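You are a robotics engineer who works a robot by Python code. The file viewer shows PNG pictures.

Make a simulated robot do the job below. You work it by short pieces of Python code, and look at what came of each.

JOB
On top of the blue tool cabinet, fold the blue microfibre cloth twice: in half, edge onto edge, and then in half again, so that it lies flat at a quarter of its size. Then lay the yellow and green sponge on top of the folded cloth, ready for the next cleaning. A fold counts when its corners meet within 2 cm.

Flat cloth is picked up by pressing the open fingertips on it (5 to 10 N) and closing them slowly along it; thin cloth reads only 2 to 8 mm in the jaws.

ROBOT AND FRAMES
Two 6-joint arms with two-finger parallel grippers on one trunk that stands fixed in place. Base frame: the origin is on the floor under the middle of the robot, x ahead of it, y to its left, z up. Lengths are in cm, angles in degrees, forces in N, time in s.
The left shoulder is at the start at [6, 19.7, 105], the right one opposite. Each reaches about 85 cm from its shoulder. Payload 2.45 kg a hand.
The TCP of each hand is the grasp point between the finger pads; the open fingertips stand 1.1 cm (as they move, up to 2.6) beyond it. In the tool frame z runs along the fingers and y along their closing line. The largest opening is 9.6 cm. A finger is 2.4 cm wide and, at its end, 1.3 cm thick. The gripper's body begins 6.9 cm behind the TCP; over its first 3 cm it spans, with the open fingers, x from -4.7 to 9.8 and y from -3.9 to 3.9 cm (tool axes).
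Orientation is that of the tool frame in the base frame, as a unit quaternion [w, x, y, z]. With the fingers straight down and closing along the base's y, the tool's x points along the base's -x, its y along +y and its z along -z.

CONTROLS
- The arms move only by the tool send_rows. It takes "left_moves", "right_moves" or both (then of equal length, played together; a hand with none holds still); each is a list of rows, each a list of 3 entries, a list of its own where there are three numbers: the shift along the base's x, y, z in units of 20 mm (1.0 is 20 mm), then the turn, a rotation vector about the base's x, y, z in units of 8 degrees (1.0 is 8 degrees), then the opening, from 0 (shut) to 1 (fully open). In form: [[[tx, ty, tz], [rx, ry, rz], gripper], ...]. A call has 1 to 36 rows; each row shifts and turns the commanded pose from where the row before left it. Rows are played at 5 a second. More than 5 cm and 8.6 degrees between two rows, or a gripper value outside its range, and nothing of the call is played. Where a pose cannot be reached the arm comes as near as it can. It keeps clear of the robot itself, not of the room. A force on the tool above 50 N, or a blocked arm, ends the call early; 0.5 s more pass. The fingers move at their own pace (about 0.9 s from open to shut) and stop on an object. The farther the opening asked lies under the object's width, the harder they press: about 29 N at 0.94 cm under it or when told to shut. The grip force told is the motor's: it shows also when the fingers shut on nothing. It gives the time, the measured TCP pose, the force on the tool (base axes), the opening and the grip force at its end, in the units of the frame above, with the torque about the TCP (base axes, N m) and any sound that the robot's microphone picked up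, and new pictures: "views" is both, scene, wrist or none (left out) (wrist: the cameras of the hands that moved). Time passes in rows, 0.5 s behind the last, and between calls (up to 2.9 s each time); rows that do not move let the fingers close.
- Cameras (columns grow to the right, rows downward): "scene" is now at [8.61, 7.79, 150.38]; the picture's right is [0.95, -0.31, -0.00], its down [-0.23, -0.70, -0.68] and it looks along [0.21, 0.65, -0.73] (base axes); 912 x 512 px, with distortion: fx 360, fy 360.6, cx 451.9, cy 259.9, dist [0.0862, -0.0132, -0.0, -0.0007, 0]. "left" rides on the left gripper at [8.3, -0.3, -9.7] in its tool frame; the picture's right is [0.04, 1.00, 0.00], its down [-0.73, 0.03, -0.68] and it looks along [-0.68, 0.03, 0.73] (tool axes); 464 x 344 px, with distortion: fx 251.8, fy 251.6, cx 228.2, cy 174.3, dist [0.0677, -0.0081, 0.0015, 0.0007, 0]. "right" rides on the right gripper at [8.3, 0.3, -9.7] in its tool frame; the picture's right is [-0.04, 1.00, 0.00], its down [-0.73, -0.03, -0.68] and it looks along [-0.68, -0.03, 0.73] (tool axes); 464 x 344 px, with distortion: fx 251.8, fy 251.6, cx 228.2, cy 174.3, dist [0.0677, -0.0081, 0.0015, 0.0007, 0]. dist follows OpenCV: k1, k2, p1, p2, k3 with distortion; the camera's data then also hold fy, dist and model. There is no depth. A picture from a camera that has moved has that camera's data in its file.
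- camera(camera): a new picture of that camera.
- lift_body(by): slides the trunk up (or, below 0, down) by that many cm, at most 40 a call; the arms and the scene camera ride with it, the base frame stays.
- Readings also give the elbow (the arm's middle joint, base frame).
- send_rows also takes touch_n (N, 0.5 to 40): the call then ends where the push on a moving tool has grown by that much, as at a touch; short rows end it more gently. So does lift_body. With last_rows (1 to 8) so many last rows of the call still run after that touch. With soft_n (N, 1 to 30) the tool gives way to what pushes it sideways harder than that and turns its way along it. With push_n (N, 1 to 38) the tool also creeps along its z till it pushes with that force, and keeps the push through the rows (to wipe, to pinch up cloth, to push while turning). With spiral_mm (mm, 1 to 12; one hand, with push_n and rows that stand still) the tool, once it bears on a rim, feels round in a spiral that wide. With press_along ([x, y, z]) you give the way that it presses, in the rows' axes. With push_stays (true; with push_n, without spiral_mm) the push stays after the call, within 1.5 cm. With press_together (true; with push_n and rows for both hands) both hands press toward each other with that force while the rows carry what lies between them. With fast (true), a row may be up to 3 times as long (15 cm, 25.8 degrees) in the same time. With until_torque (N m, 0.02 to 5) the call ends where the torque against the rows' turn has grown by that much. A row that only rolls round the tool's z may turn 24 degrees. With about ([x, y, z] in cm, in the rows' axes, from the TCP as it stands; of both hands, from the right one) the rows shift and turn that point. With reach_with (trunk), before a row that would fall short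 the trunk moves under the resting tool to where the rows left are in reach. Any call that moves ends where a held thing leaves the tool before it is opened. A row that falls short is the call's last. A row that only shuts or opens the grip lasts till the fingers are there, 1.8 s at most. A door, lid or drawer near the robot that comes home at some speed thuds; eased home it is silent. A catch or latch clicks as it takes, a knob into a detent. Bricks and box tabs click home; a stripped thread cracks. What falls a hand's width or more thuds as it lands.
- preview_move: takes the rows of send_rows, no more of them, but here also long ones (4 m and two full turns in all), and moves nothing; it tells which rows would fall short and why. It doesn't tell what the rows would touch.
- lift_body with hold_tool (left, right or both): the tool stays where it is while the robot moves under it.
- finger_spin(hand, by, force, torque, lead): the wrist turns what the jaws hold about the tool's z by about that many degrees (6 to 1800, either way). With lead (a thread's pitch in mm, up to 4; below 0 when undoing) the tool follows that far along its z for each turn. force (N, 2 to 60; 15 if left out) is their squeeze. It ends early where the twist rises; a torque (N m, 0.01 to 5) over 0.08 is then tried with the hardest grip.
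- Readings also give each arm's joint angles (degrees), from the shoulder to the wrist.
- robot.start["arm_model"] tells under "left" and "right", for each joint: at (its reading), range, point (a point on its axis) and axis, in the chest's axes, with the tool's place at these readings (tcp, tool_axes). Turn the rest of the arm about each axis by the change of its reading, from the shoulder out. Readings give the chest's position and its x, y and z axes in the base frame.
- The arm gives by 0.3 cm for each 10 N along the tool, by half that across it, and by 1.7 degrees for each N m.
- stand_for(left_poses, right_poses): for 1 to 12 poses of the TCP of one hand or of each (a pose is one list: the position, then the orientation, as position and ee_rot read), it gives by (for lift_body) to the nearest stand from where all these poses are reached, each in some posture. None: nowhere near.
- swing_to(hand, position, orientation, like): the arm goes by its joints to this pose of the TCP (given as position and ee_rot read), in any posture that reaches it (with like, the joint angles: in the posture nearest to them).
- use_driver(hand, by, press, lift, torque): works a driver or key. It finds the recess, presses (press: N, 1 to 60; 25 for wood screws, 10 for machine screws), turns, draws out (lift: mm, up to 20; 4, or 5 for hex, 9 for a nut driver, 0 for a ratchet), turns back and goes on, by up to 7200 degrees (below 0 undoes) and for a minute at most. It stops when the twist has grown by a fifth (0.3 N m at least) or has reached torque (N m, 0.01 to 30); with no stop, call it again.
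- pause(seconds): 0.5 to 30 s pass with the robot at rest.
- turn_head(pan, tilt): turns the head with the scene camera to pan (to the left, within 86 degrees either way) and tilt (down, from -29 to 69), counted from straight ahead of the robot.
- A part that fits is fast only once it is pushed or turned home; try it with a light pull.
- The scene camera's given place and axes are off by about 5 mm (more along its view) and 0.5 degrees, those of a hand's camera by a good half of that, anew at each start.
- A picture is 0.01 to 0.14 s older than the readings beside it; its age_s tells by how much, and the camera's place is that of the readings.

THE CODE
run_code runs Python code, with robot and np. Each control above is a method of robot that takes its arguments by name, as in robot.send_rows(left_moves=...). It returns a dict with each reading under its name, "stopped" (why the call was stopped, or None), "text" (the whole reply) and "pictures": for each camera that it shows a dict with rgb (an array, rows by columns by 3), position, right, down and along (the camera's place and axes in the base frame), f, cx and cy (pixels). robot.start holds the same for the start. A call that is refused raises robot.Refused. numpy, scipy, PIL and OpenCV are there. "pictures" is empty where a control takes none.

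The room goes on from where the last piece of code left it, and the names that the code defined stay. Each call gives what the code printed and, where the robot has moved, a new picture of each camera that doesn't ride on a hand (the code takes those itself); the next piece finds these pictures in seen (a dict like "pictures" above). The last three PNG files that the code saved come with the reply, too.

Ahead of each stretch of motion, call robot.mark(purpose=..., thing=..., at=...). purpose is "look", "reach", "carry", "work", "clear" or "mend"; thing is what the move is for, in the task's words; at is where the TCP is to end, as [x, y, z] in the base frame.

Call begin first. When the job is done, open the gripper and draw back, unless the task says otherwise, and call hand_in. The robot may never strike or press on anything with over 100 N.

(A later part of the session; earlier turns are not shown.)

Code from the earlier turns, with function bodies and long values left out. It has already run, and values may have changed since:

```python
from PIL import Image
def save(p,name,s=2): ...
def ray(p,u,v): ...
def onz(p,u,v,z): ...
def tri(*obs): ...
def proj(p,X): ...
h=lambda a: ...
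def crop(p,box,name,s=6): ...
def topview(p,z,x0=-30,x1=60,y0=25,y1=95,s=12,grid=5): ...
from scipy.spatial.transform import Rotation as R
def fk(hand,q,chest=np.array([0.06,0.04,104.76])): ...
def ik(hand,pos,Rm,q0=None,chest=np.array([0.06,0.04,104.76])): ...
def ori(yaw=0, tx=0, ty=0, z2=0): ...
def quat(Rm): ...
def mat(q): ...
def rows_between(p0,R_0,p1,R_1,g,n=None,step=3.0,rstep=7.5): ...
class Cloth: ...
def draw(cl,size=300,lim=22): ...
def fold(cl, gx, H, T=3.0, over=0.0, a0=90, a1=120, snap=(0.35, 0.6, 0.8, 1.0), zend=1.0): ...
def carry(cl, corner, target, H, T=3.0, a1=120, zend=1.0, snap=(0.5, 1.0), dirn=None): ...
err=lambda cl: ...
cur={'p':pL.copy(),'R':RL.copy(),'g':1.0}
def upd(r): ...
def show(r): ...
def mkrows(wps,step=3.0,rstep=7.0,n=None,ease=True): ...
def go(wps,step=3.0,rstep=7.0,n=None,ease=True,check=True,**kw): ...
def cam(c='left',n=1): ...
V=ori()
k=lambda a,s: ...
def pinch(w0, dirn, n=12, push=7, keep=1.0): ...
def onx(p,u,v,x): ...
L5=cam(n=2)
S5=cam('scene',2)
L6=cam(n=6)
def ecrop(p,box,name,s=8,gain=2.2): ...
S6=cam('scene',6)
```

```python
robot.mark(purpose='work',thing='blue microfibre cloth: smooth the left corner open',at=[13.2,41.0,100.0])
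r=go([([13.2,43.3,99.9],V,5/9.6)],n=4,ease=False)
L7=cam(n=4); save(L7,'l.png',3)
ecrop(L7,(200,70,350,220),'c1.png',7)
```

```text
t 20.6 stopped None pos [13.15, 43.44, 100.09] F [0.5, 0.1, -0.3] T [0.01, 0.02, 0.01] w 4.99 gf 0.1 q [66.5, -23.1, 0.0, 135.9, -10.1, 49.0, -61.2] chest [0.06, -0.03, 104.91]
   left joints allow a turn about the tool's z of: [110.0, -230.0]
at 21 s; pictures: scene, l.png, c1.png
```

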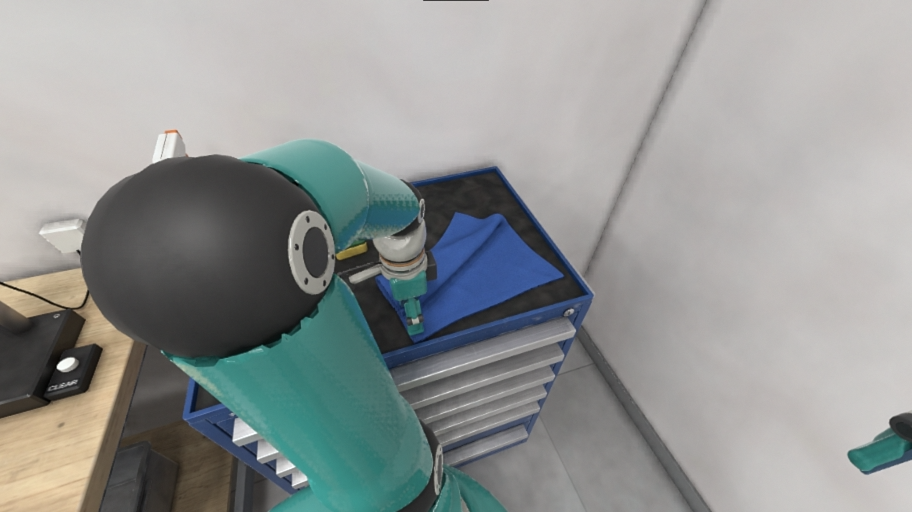

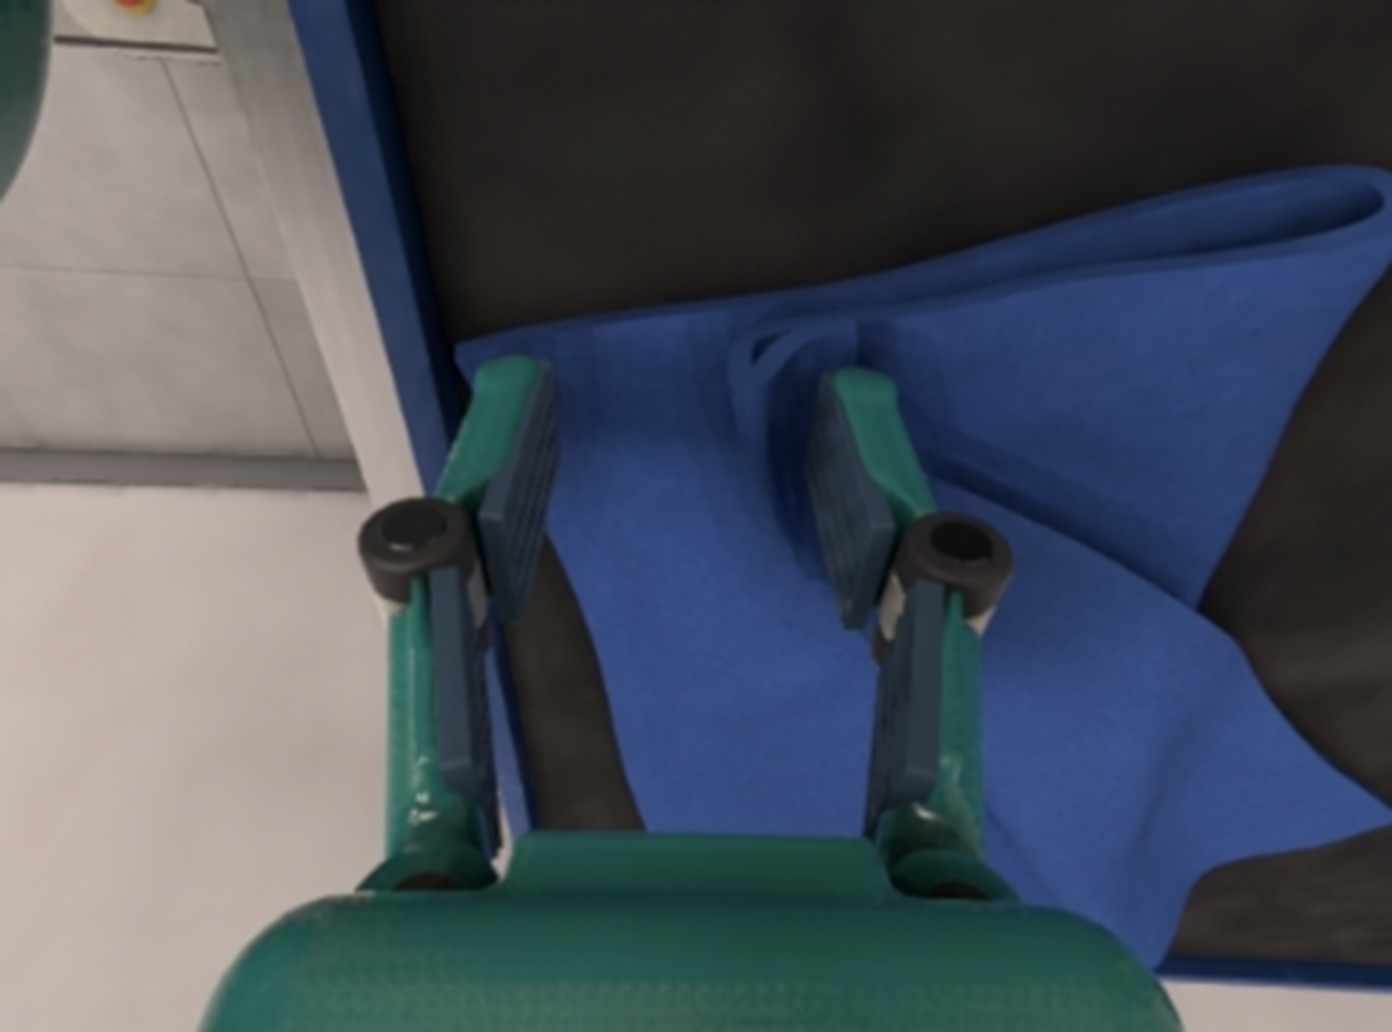

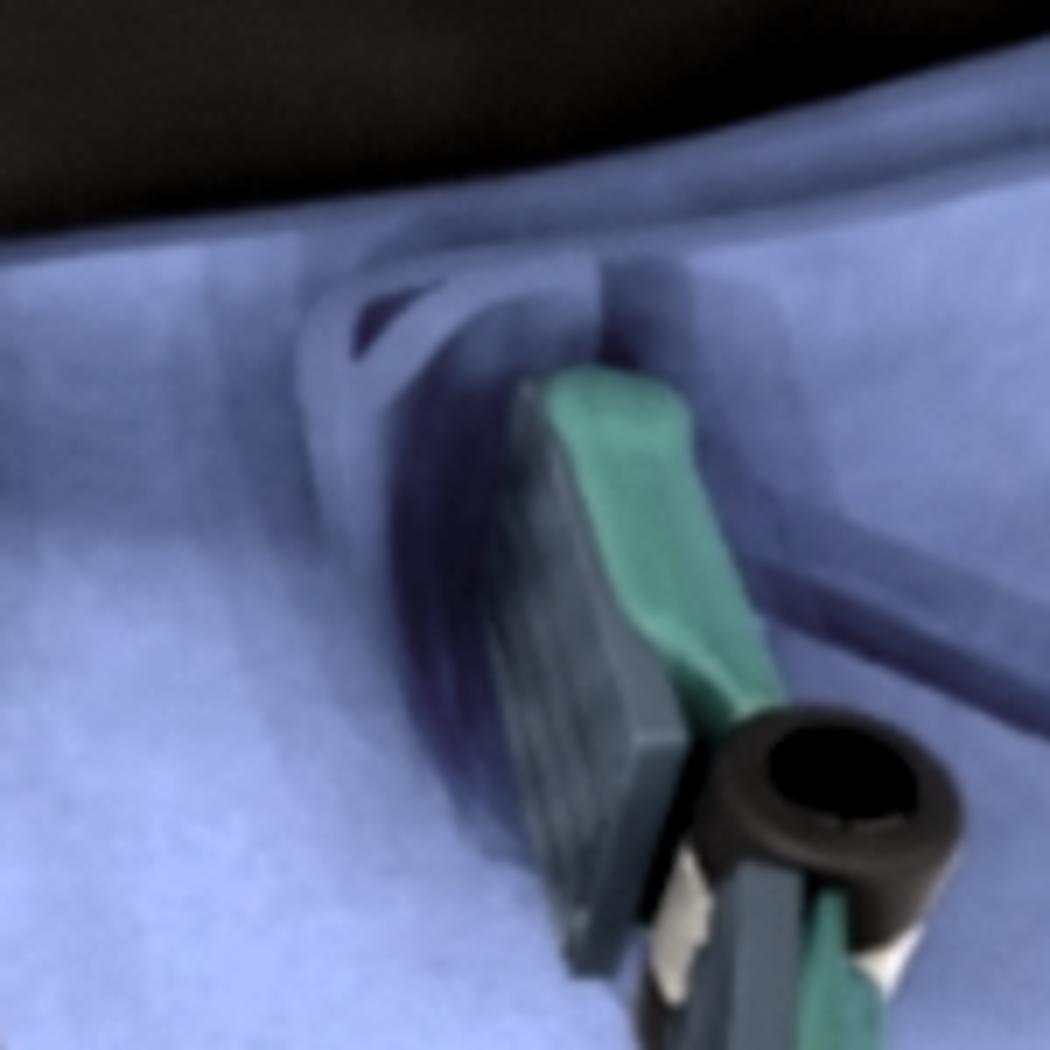

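```python
robot.mark(purpose='clear',thing='left corner of the blue microfibre cloth',at=[14,44,107])
r=go([([13.2,43.3,102.5],V,5/9.6),([14,44.5,107],V,5/9.6)],step=1.6)
L8=cam(n=4); save(L8,'l.png',3)
S8=cam('scene',4); ecrop(S8,(370,195,570,345),'c2.png',7)
Image.fromarray(topview(L8,96.1,5,50,35,80,s=22)).save('t1.png')
```

```text
t 22.3 stopped None pos [13.96, 44.34, 106.88] F [0.1, 1.1, 0.0] T [-0.01, -0.01, -0.01] w 4.99 gf 0.1 q [61.4, -26.8, 0.0, 124.5, -10.7, 64.8, -58.3] chest [0.07, -0.03, 104.91]
   left joints allow a turn about the tool's z of: [110.0, -230.0]
at 22 s; pictures: scene, l.png, c2.png, t1.png
```

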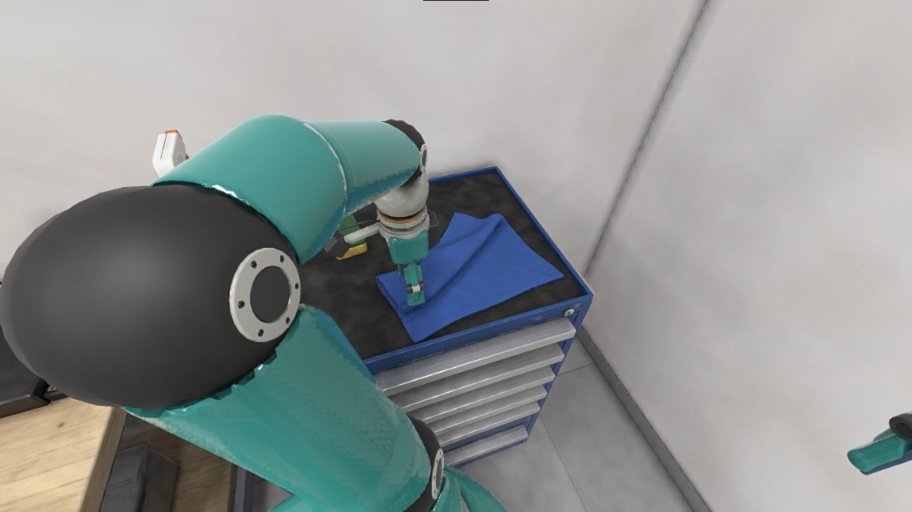

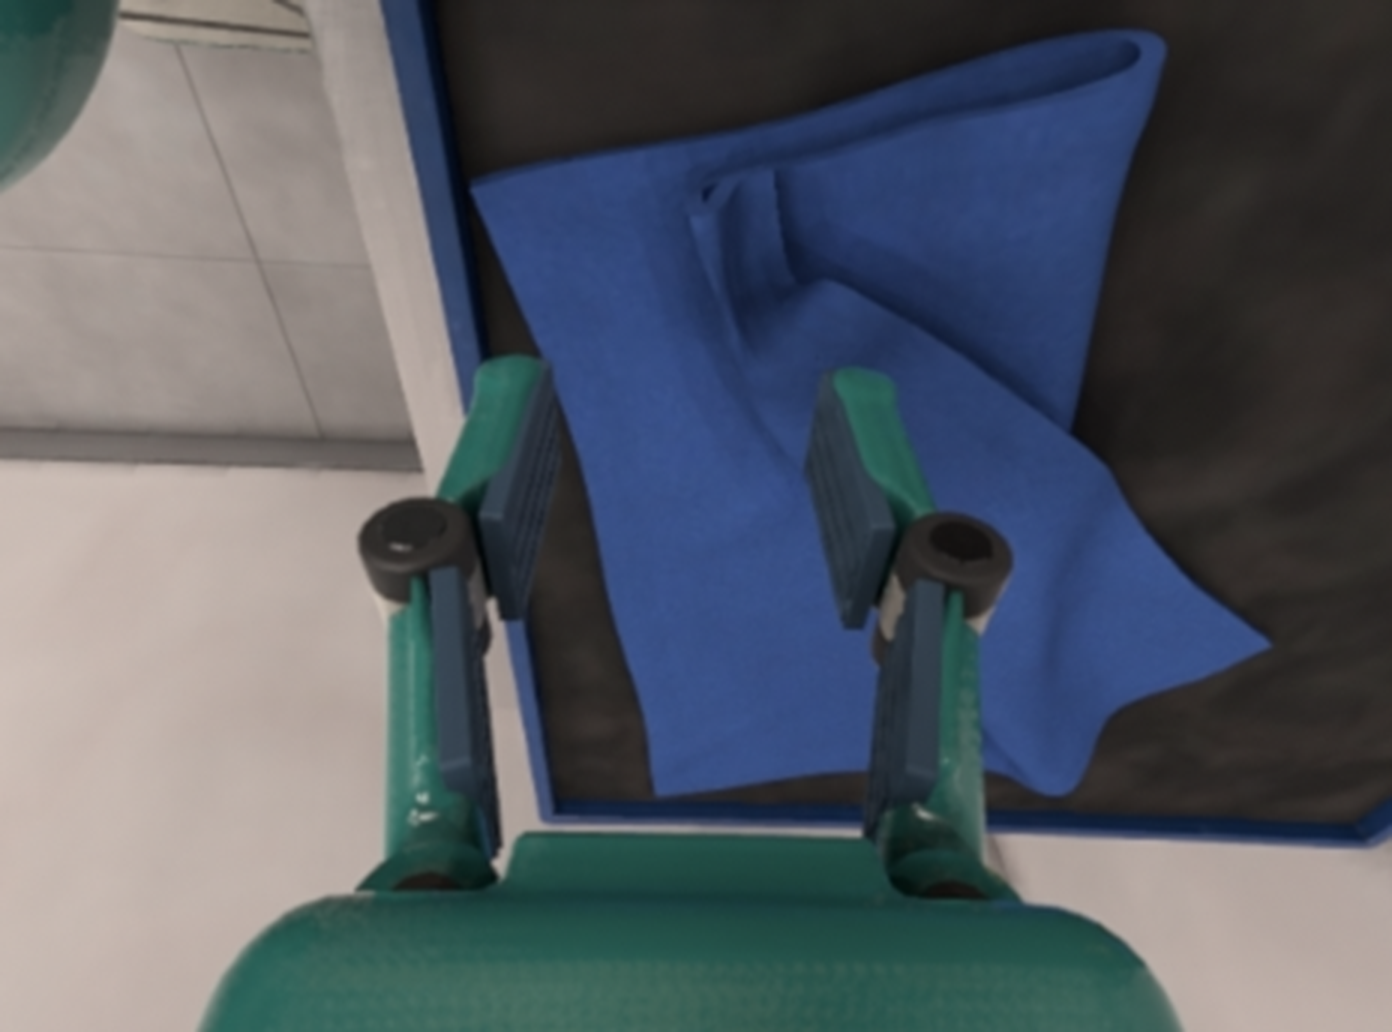

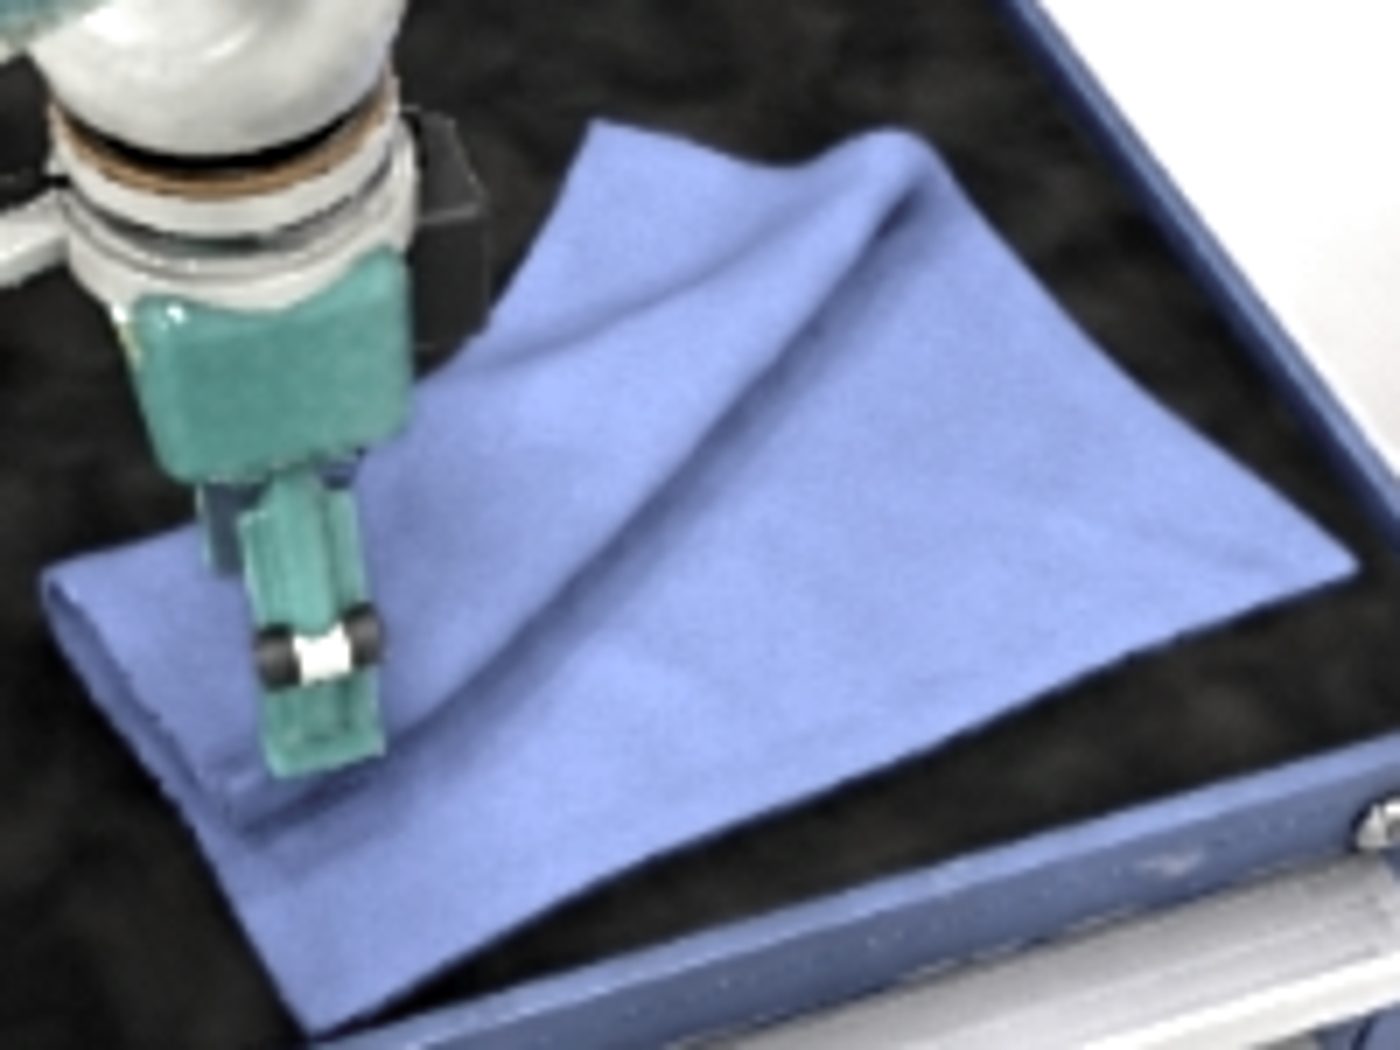

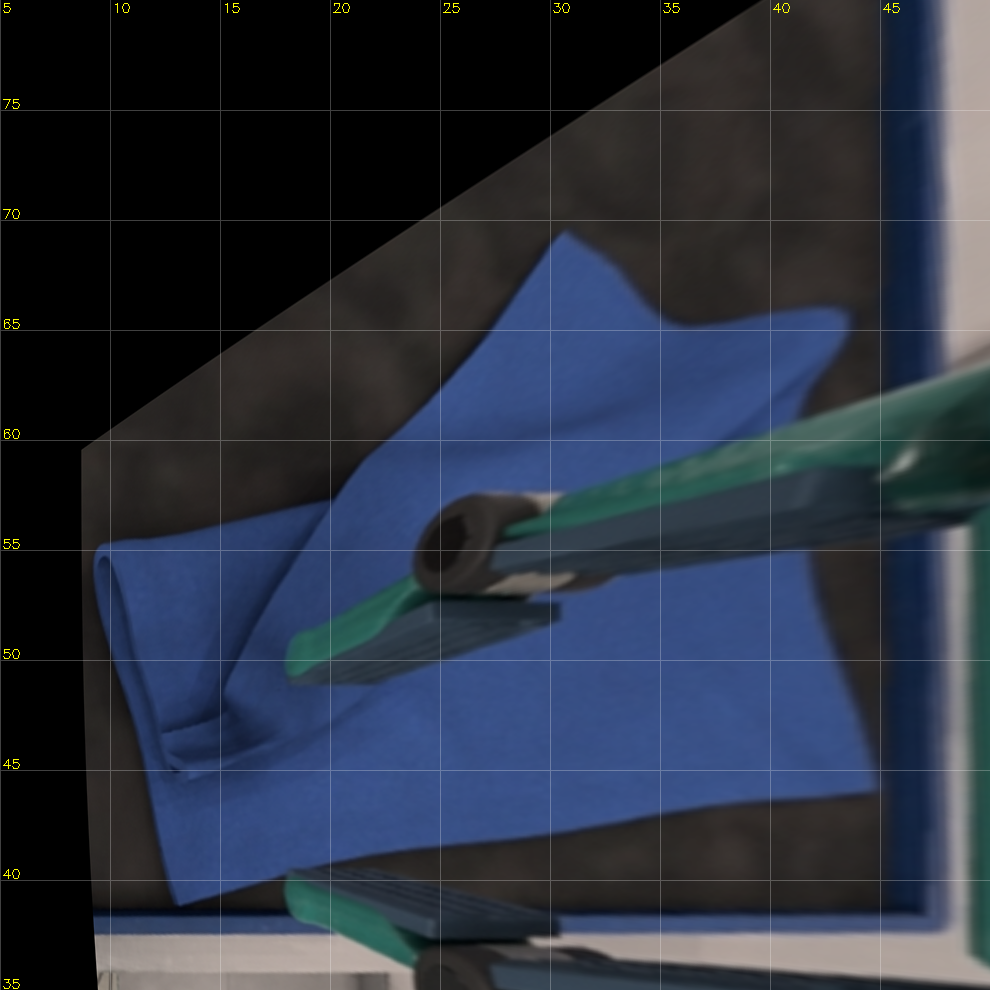

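```python
L8=cam(n=8)
ecrop(L8,(205,30,315,140),'c1.png',10)
ecrop(L8,(290,120,440,280),'c2.png',7)
# tuck's points from two hand-camera views (L7 before the lift, L8 after)
for n,a,b in [('apex',(200+368/7,70+412/7),k((703,214),3)),('tail',(200+598/7,70+262/7),k((774,172),3)),('D',k((457,346),3),k((472,184),3))]:
    print(n,tri((L7,*a),(L8,*b)))
for n,a in [('B',(1271,645)),('A',(657,795)),('D',(472,184))]: print(n,onz(L8,*k(a,3),96.1))
```

```text
apex (array([13.01, 44.94, 97.35]), [np.float64(0.04836886102143255), np.float64(0.0483688610214088)])
tail (array([12.27, 46.8 , 96.2 ]), [np.float64(0.13494302884798798), np.float64(0.1349430288479942)])
D (array([12.92, 39.02, 96.36]), [np.float64(0.019498335995360466), np.float64(0.01949833599536444)])
B [30.57 69.48 96.1 ]
A [44.75 44.18 96.1 ]
D [13.01 38.94 96.1 ]
at 22 s; pictures: c1.png, c2.png
```

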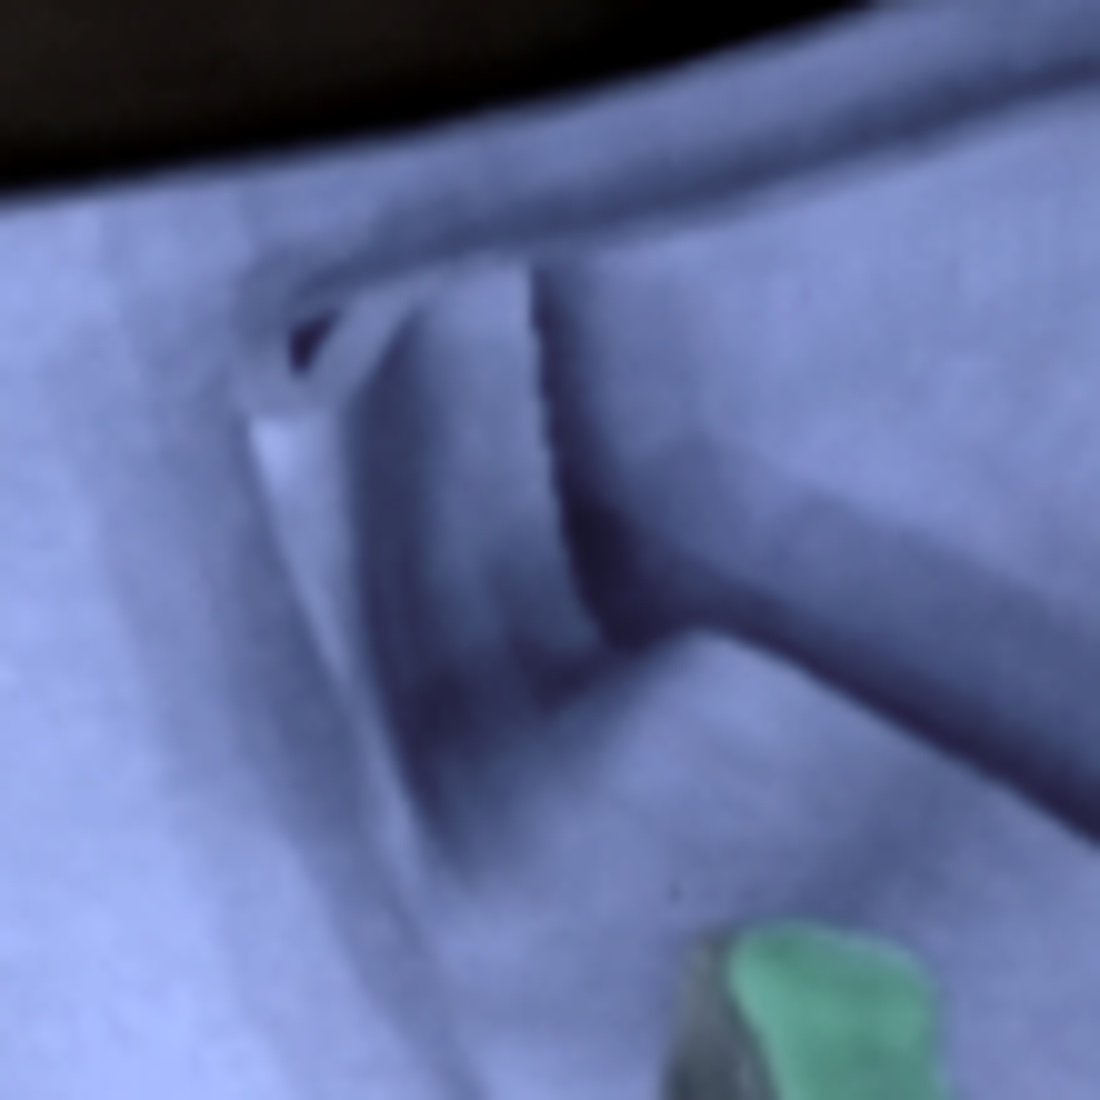

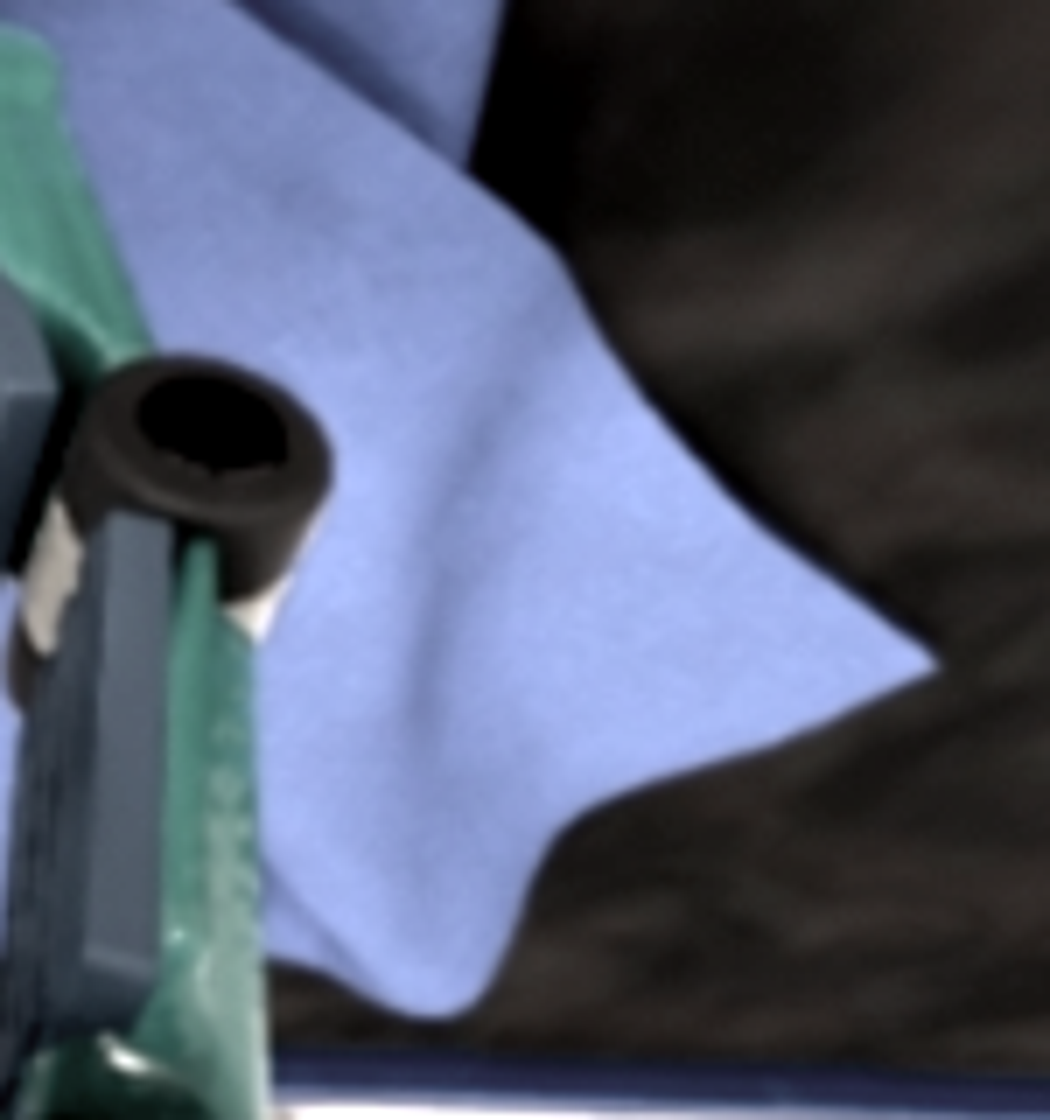

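```python
B=np.array([30.57,69.48]); ang=-85; u=np.array([np.cos(np.radians(ang)),np.sin(np.radians(ang))])
w0=3.6; c=B+u*(1.0+w0/2); RB=ori(ang+90); print(c)
robot.mark(purpose='reach',thing='far right corner of the blue microfibre cloth',at=[float(c[0]),float(c[1]),98.8])
r=go([([27.5,62,105.5],RB,w0/9.6),([c[0],c[1],100.8],RB,w0/9.6)],step=3)
L9=cam(n=4); save(L9,'l.png',3)
S9=cam('scene',4); ecrop(S9,(370,195,570,345),'c2.png',7)
Image.fromarray(topview(L9,96.2,22,46,54,78,s=40,grid=1)).save('t1.png')
```

```text
[30.81 66.69]
t 25.4 stopped None pos [31.18, 66.78, 101.0] F [-0.4, 0.6, 0.2] T [0.0, -0.03, -0.02] w 3.62 gf 0.0 q [56.6, 24.6, 0.0, 63.7, -11.0, 75.4, -50.4] chest [0.09, -0.03, 104.91]
   left joints allow a turn about the tool's z of: [120.0, -220.0]
at 25 s; pictures: scene, l.png, c2.png, t1.png
```

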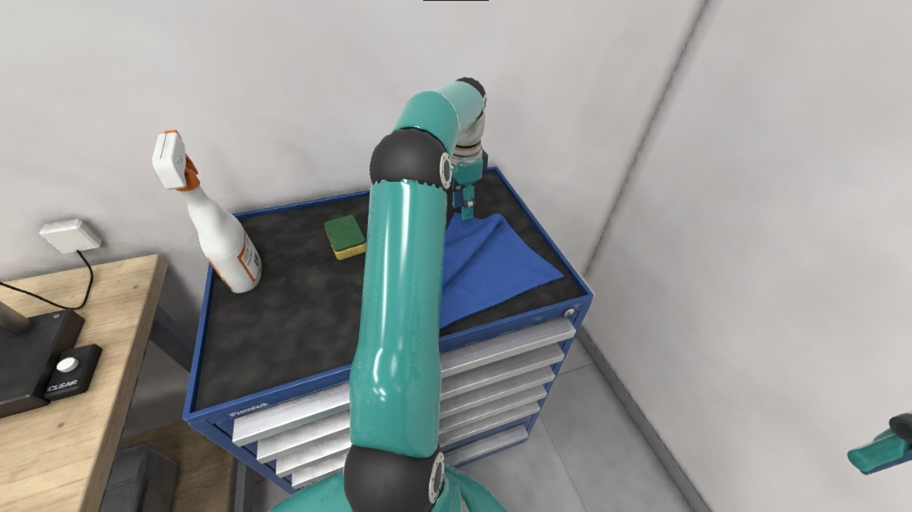

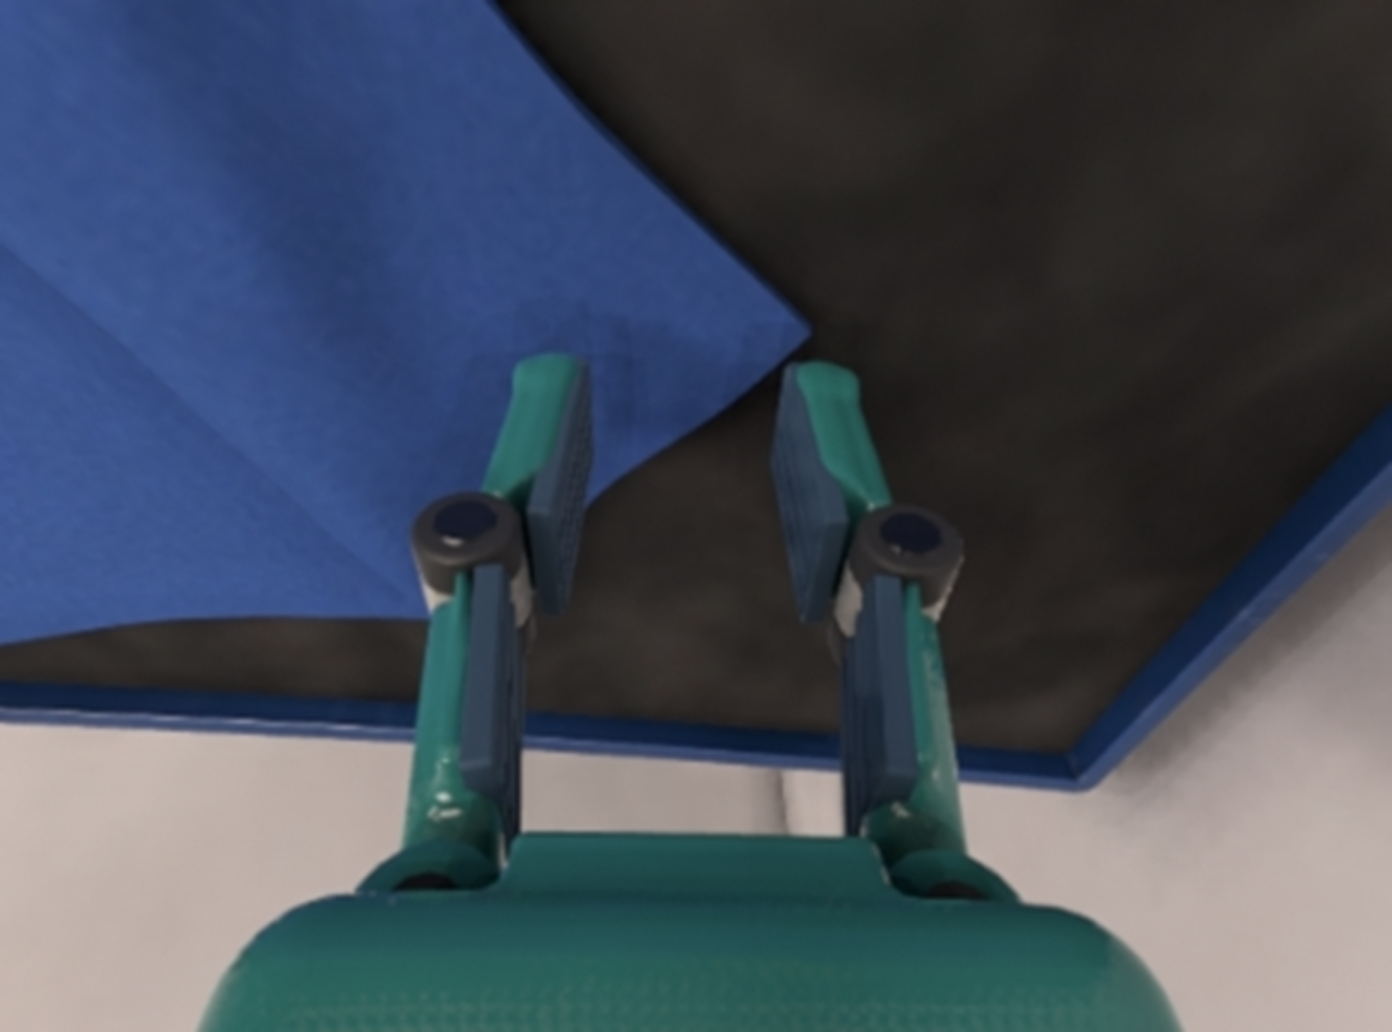

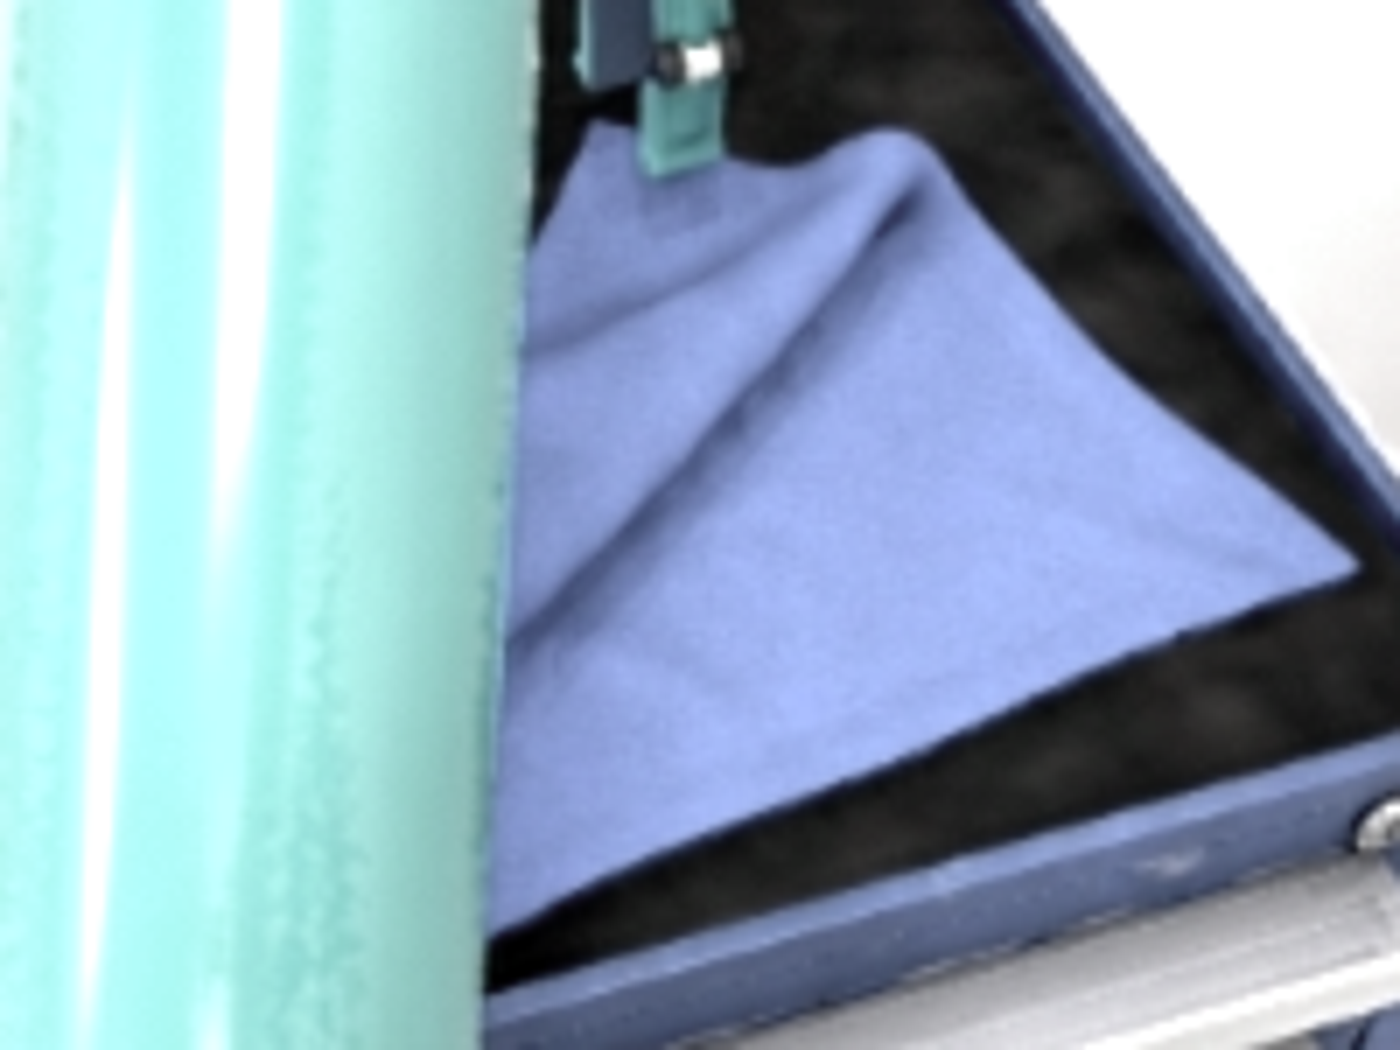

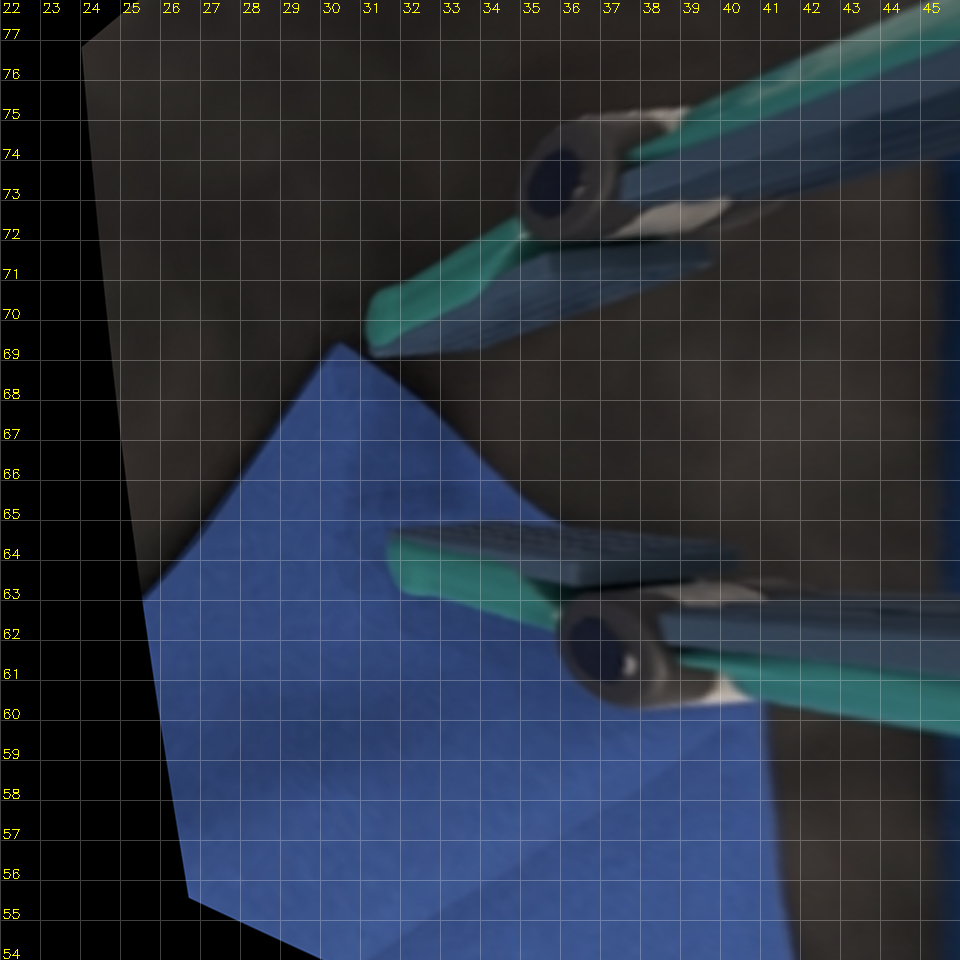

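```python
cur['cmd']=np.array([31.02,66.74,100.9]); cur['Rc']=RB.copy()
def send(rows,**kw):
    r=robot.send_rows(left_moves=rows,**kw); cur['r']=r; show(r)
    pm=np.array(r['left_position'],float); d=np.sum([x[0] for x in rows],0)*2
    Rn=cur['Rc']
    for x in rows: Rn=R.from_rotvec(np.array(x[1],float)*8,degrees=True).as_matrix()@Rn
    if r['stopped']:
        f=np.clip((pm-cur['cmd'])@d/max(d@d,1e-9),0,1); cur['cmd']=cur['cmd']+f*d
        if np.linalg.norm(cur['cmd']-pm)>.5: cur['cmd']=pm
        if R.from_matrix(Rn@cur['Rc'].T).magnitude()>.01: cur['Rc']=mat(r['left_ee_rot'])
    else:
        cur['cmd']=cur['cmd']+d; cur['Rc']=Rn
        if 'push_n' in kw: cur['cmd'][2]=pm[2]-0.03*r['left_force'][2]
    cur['p']=cur['cmd'].copy(); cur['R']=cur['Rc']; cur['g']=rows[-1][2]
    print('   cmd',cur['cmd'],'rot err',round(np.degrees(R.from_matrix(mat(r['left_ee_rot'])@cur['Rc'].T).magnitude()),2))
    return r
def go(wps,step=3.0,rstep=7.0,n=None,ease=True,check=True,**kw):
    cur['p']=cur['cmd'].copy(); cur['R']=cur['Rc']
    rows=mkrows(wps,step,rstep,n,ease)
    if check:
        t=robot.preview_move(left_moves=rows)['text']
        if 'every row is in reach' not in t: print('PREVIEW',t); return None
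    return send(rows,**kw)
def pinch(w0,dirn,n=12,push=7,keep=1.0,wend=.5):
    rows=[[[0,0,0],[0,0,0],w0/9.6]]*2
    for i in range(n):
        rows.append([(np.array(dirn,float)*keep*(w0-wend)/2/n/2).tolist(),[0,0,0],max(0,w0*(1-(i+1)/n)/9.6)])
    rows+=[[[0,0,0],[0,0,0],0]]*2
    return send(rows,push_n=push)
c=np.array([30.45,69.4])+u*2.85
r=go([([c[0],c[1],99.7],RB,w0/9.6)],n=2,ease=False,check=False)
r=go([([c[0],c[1],98.2],RB,w0/9.6)],n=4,ease=False,touch_n=3,check=False)
r=pinch(w0,[u[0],u[1],0],n=9)
L10=cam(n=4); save(L10,'l.png',3); ecrop(L10,(170,80,290,200),'c1.png',8)
```

```text
t 26.1 stopped None pos [30.68, 66.65, 99.64] F [0.6, 0.1, 0.4] T [0.01, 0.02, -0.02] w 3.62 gf 0.2 q [57.2, 24.1, 0.0, 67.1, -11.0, 72.3, -50.4] chest [0.09, -0.02, 104.91]
   left joints allow a turn about the tool's z of: [120.0, -220.0]
   cmd [30.7  66.56 99.7 ] rot err 0.35
t 27.4 stopped stopped in row 4 (left hand): the force on the tool changed by as much as was asked; the commanded pose now lies on the row's line, as far along as the tool got pos [30.62, 66.44, 99.06] F [0.4, -0.6, 1.9] T [-0.02, 0.02, 0.02] w 3.62 gf 0.6 q [57.4, 24.3, 0.0, 68.3, -11.0, 70.9, -50.4] chest [0.08, -0.04, 104.91]
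   left joints allow a turn about the tool's z of: [120.0, -220.0]
   stopped in row 4 (left hand): the force on the tool changed by as much as was asked; the commanded pose now lies on the row's line, as far along as the tool got
   cmd [30.7  66.56 99.06] rot err 0.35
t 30.2 stopped None pos [30.81, 64.99, 99.01] F [-0.4, 0.0, 6.2] T [-0.06, 0.04, 0.02] w 0.44 gf 29.2 q [56.4, 22.0, 0.0, 73.1, -11.3, 68.4, -48.6] chest [0.05, -0.06, 104.91]
   left joints allow a turn about the tool's z of: [120.0, -220.0]
   cmd [30.83 65.02 98.82] rot err 0.56
at 30 s; pictures: scene, l.png, c1.png
```

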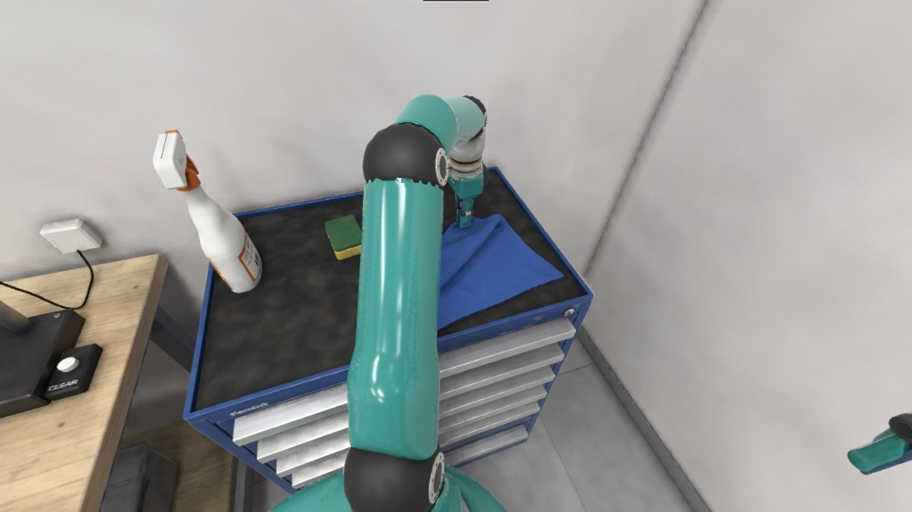

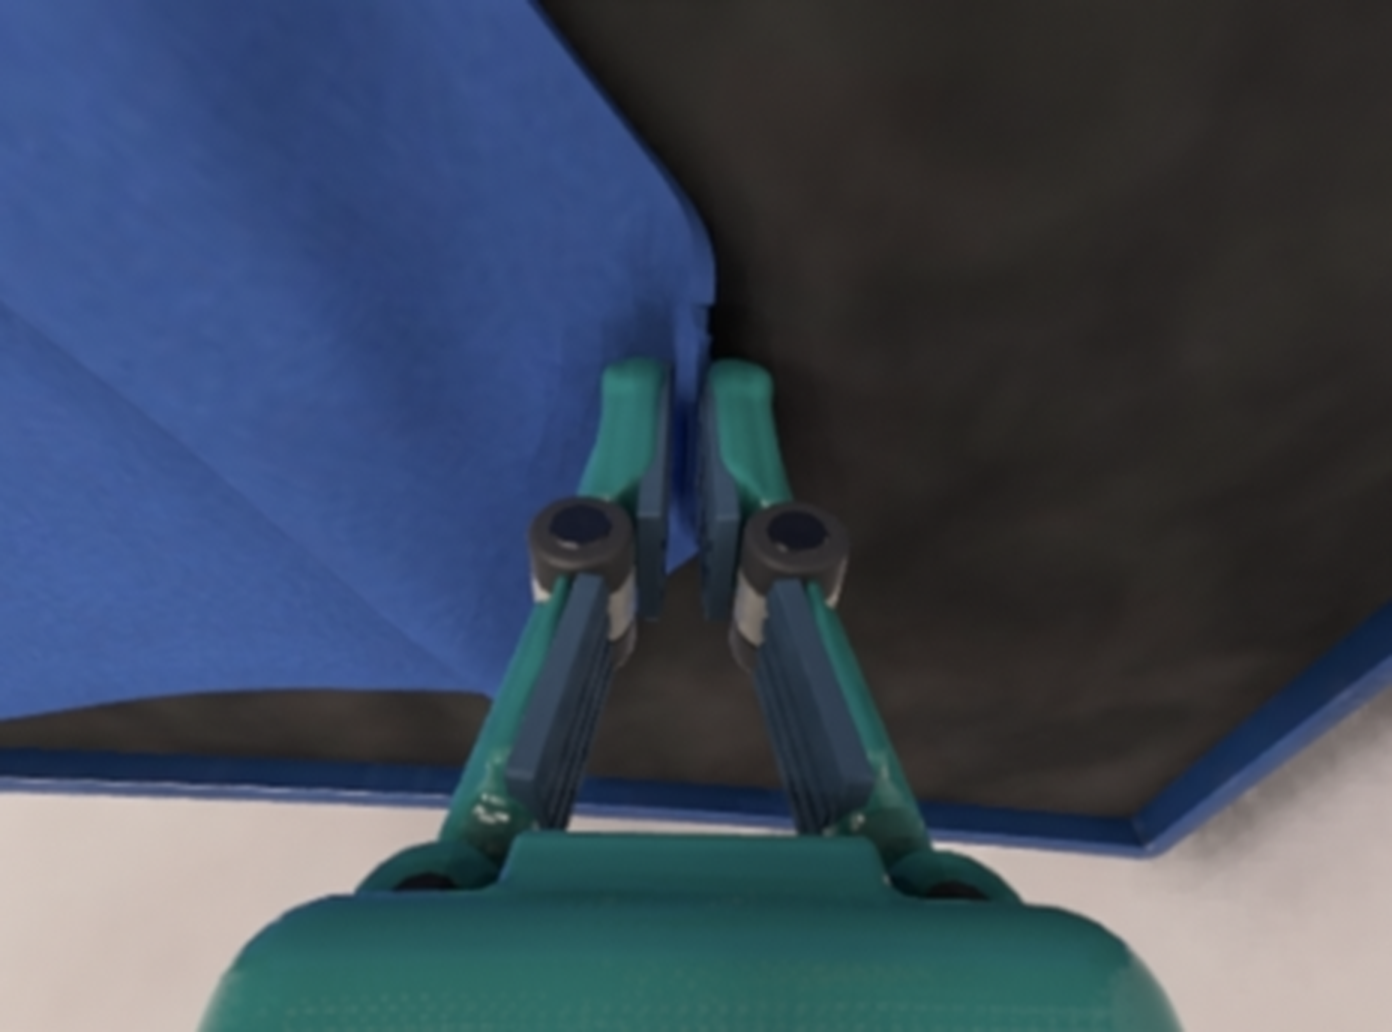

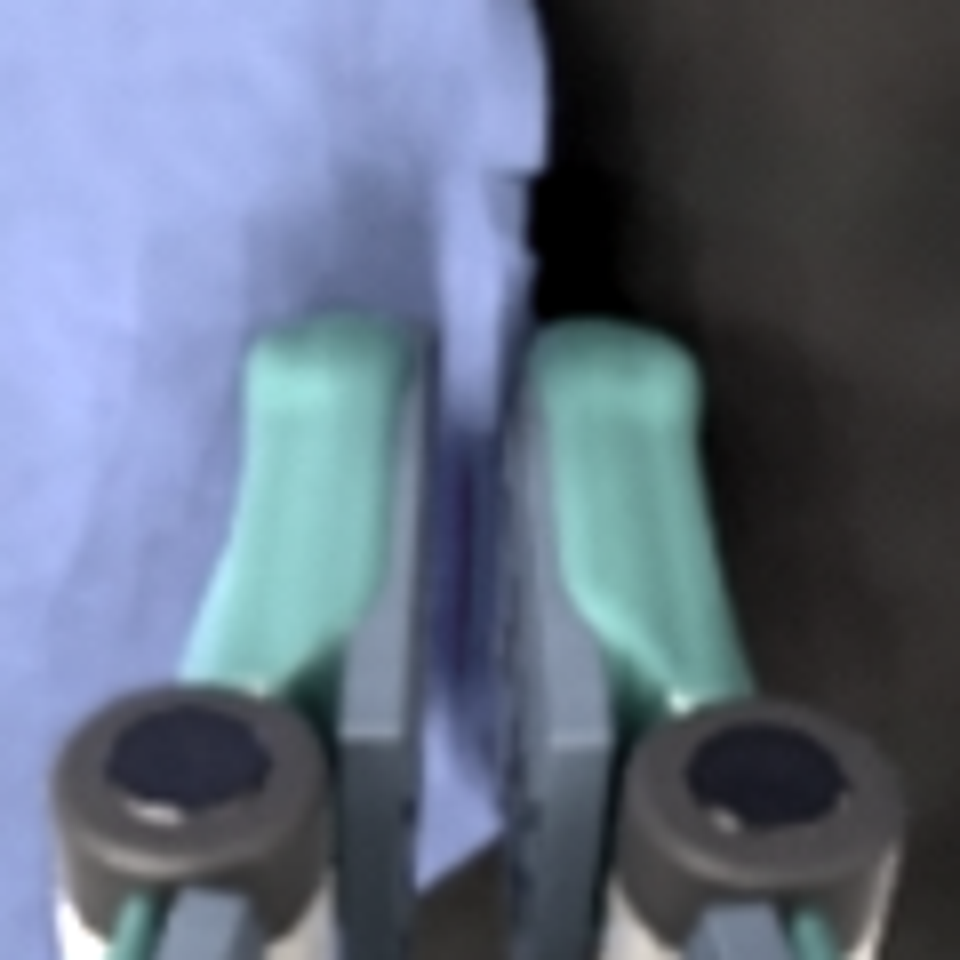

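```python
TIP=2.6
def W(tip,yaw,tilt,g):
    Rm=ori(0,tilt,0,yaw); return (np.array(tip,float)-TIP*Rm[:,2],Rm,g)
def tip():
    r=cur['r']; return np.array(r['left_position'])+TIP*mat(r['left_ee_rot'])[:,2]
p0=np.array([30.83,65.0]); p1=np.array([40.85,46.7])
def arc(th,H=10.,zend=1.6):
    f=(1-np.cos(np.radians(th)))/2
    return np.r_[p0+(p1-p0)*f,96.3+H*np.sin(np.radians(th))+zend*f]
wp=[W(arc(th),5+52*th/180,55*max(0,th-50)/130,0) for th in (25,50,75,100,125,150,180)]
cur['p']=cur['cmd'].copy()
print(robot.preview_move(left_moves=mkrows(wp))['text'])
print(ik('left',wp[-1][0],wp[-1][1],q0=cur['r']['left_joint angles']))
robot.mark(purpose='work',thing='blue microfibre cloth: first fold, right corner onto the near right corner',at=[float(x) for x in wp[-1][0]])
r=go(wp[:5],step=1.7)
L11=cam(n=4); save(L11,'l.png',3)
S11=cam('scene',4); ecrop(S11,(370,195,570,345),'c2.png',7)
```

```text
every row is in reach
(array([ 13.54,  44.7 ,   0.  ,  70.89, -52.91, 107.83,  56.91]), np.float64(1.673147841741301e-10))
t 34.4 stopped None pos [39.6, 49.37, 107.69] F [-0.5, 0.1, 0.4] T [-0.04, -0.05, -0.07] w 0.44 gf 29.4 q [16.5, 19.0, 0.0, 83.8, -47.2, 89.1, 34.4] chest [0.07, -0.02, 104.91]
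   left joints allow a turn about the tool's z of: [200.0, -130.0]
   cmd [ 39.61  49.57 107.96] rot err 0.47
at 35 s; pictures: scene, l.png, c2.png
```

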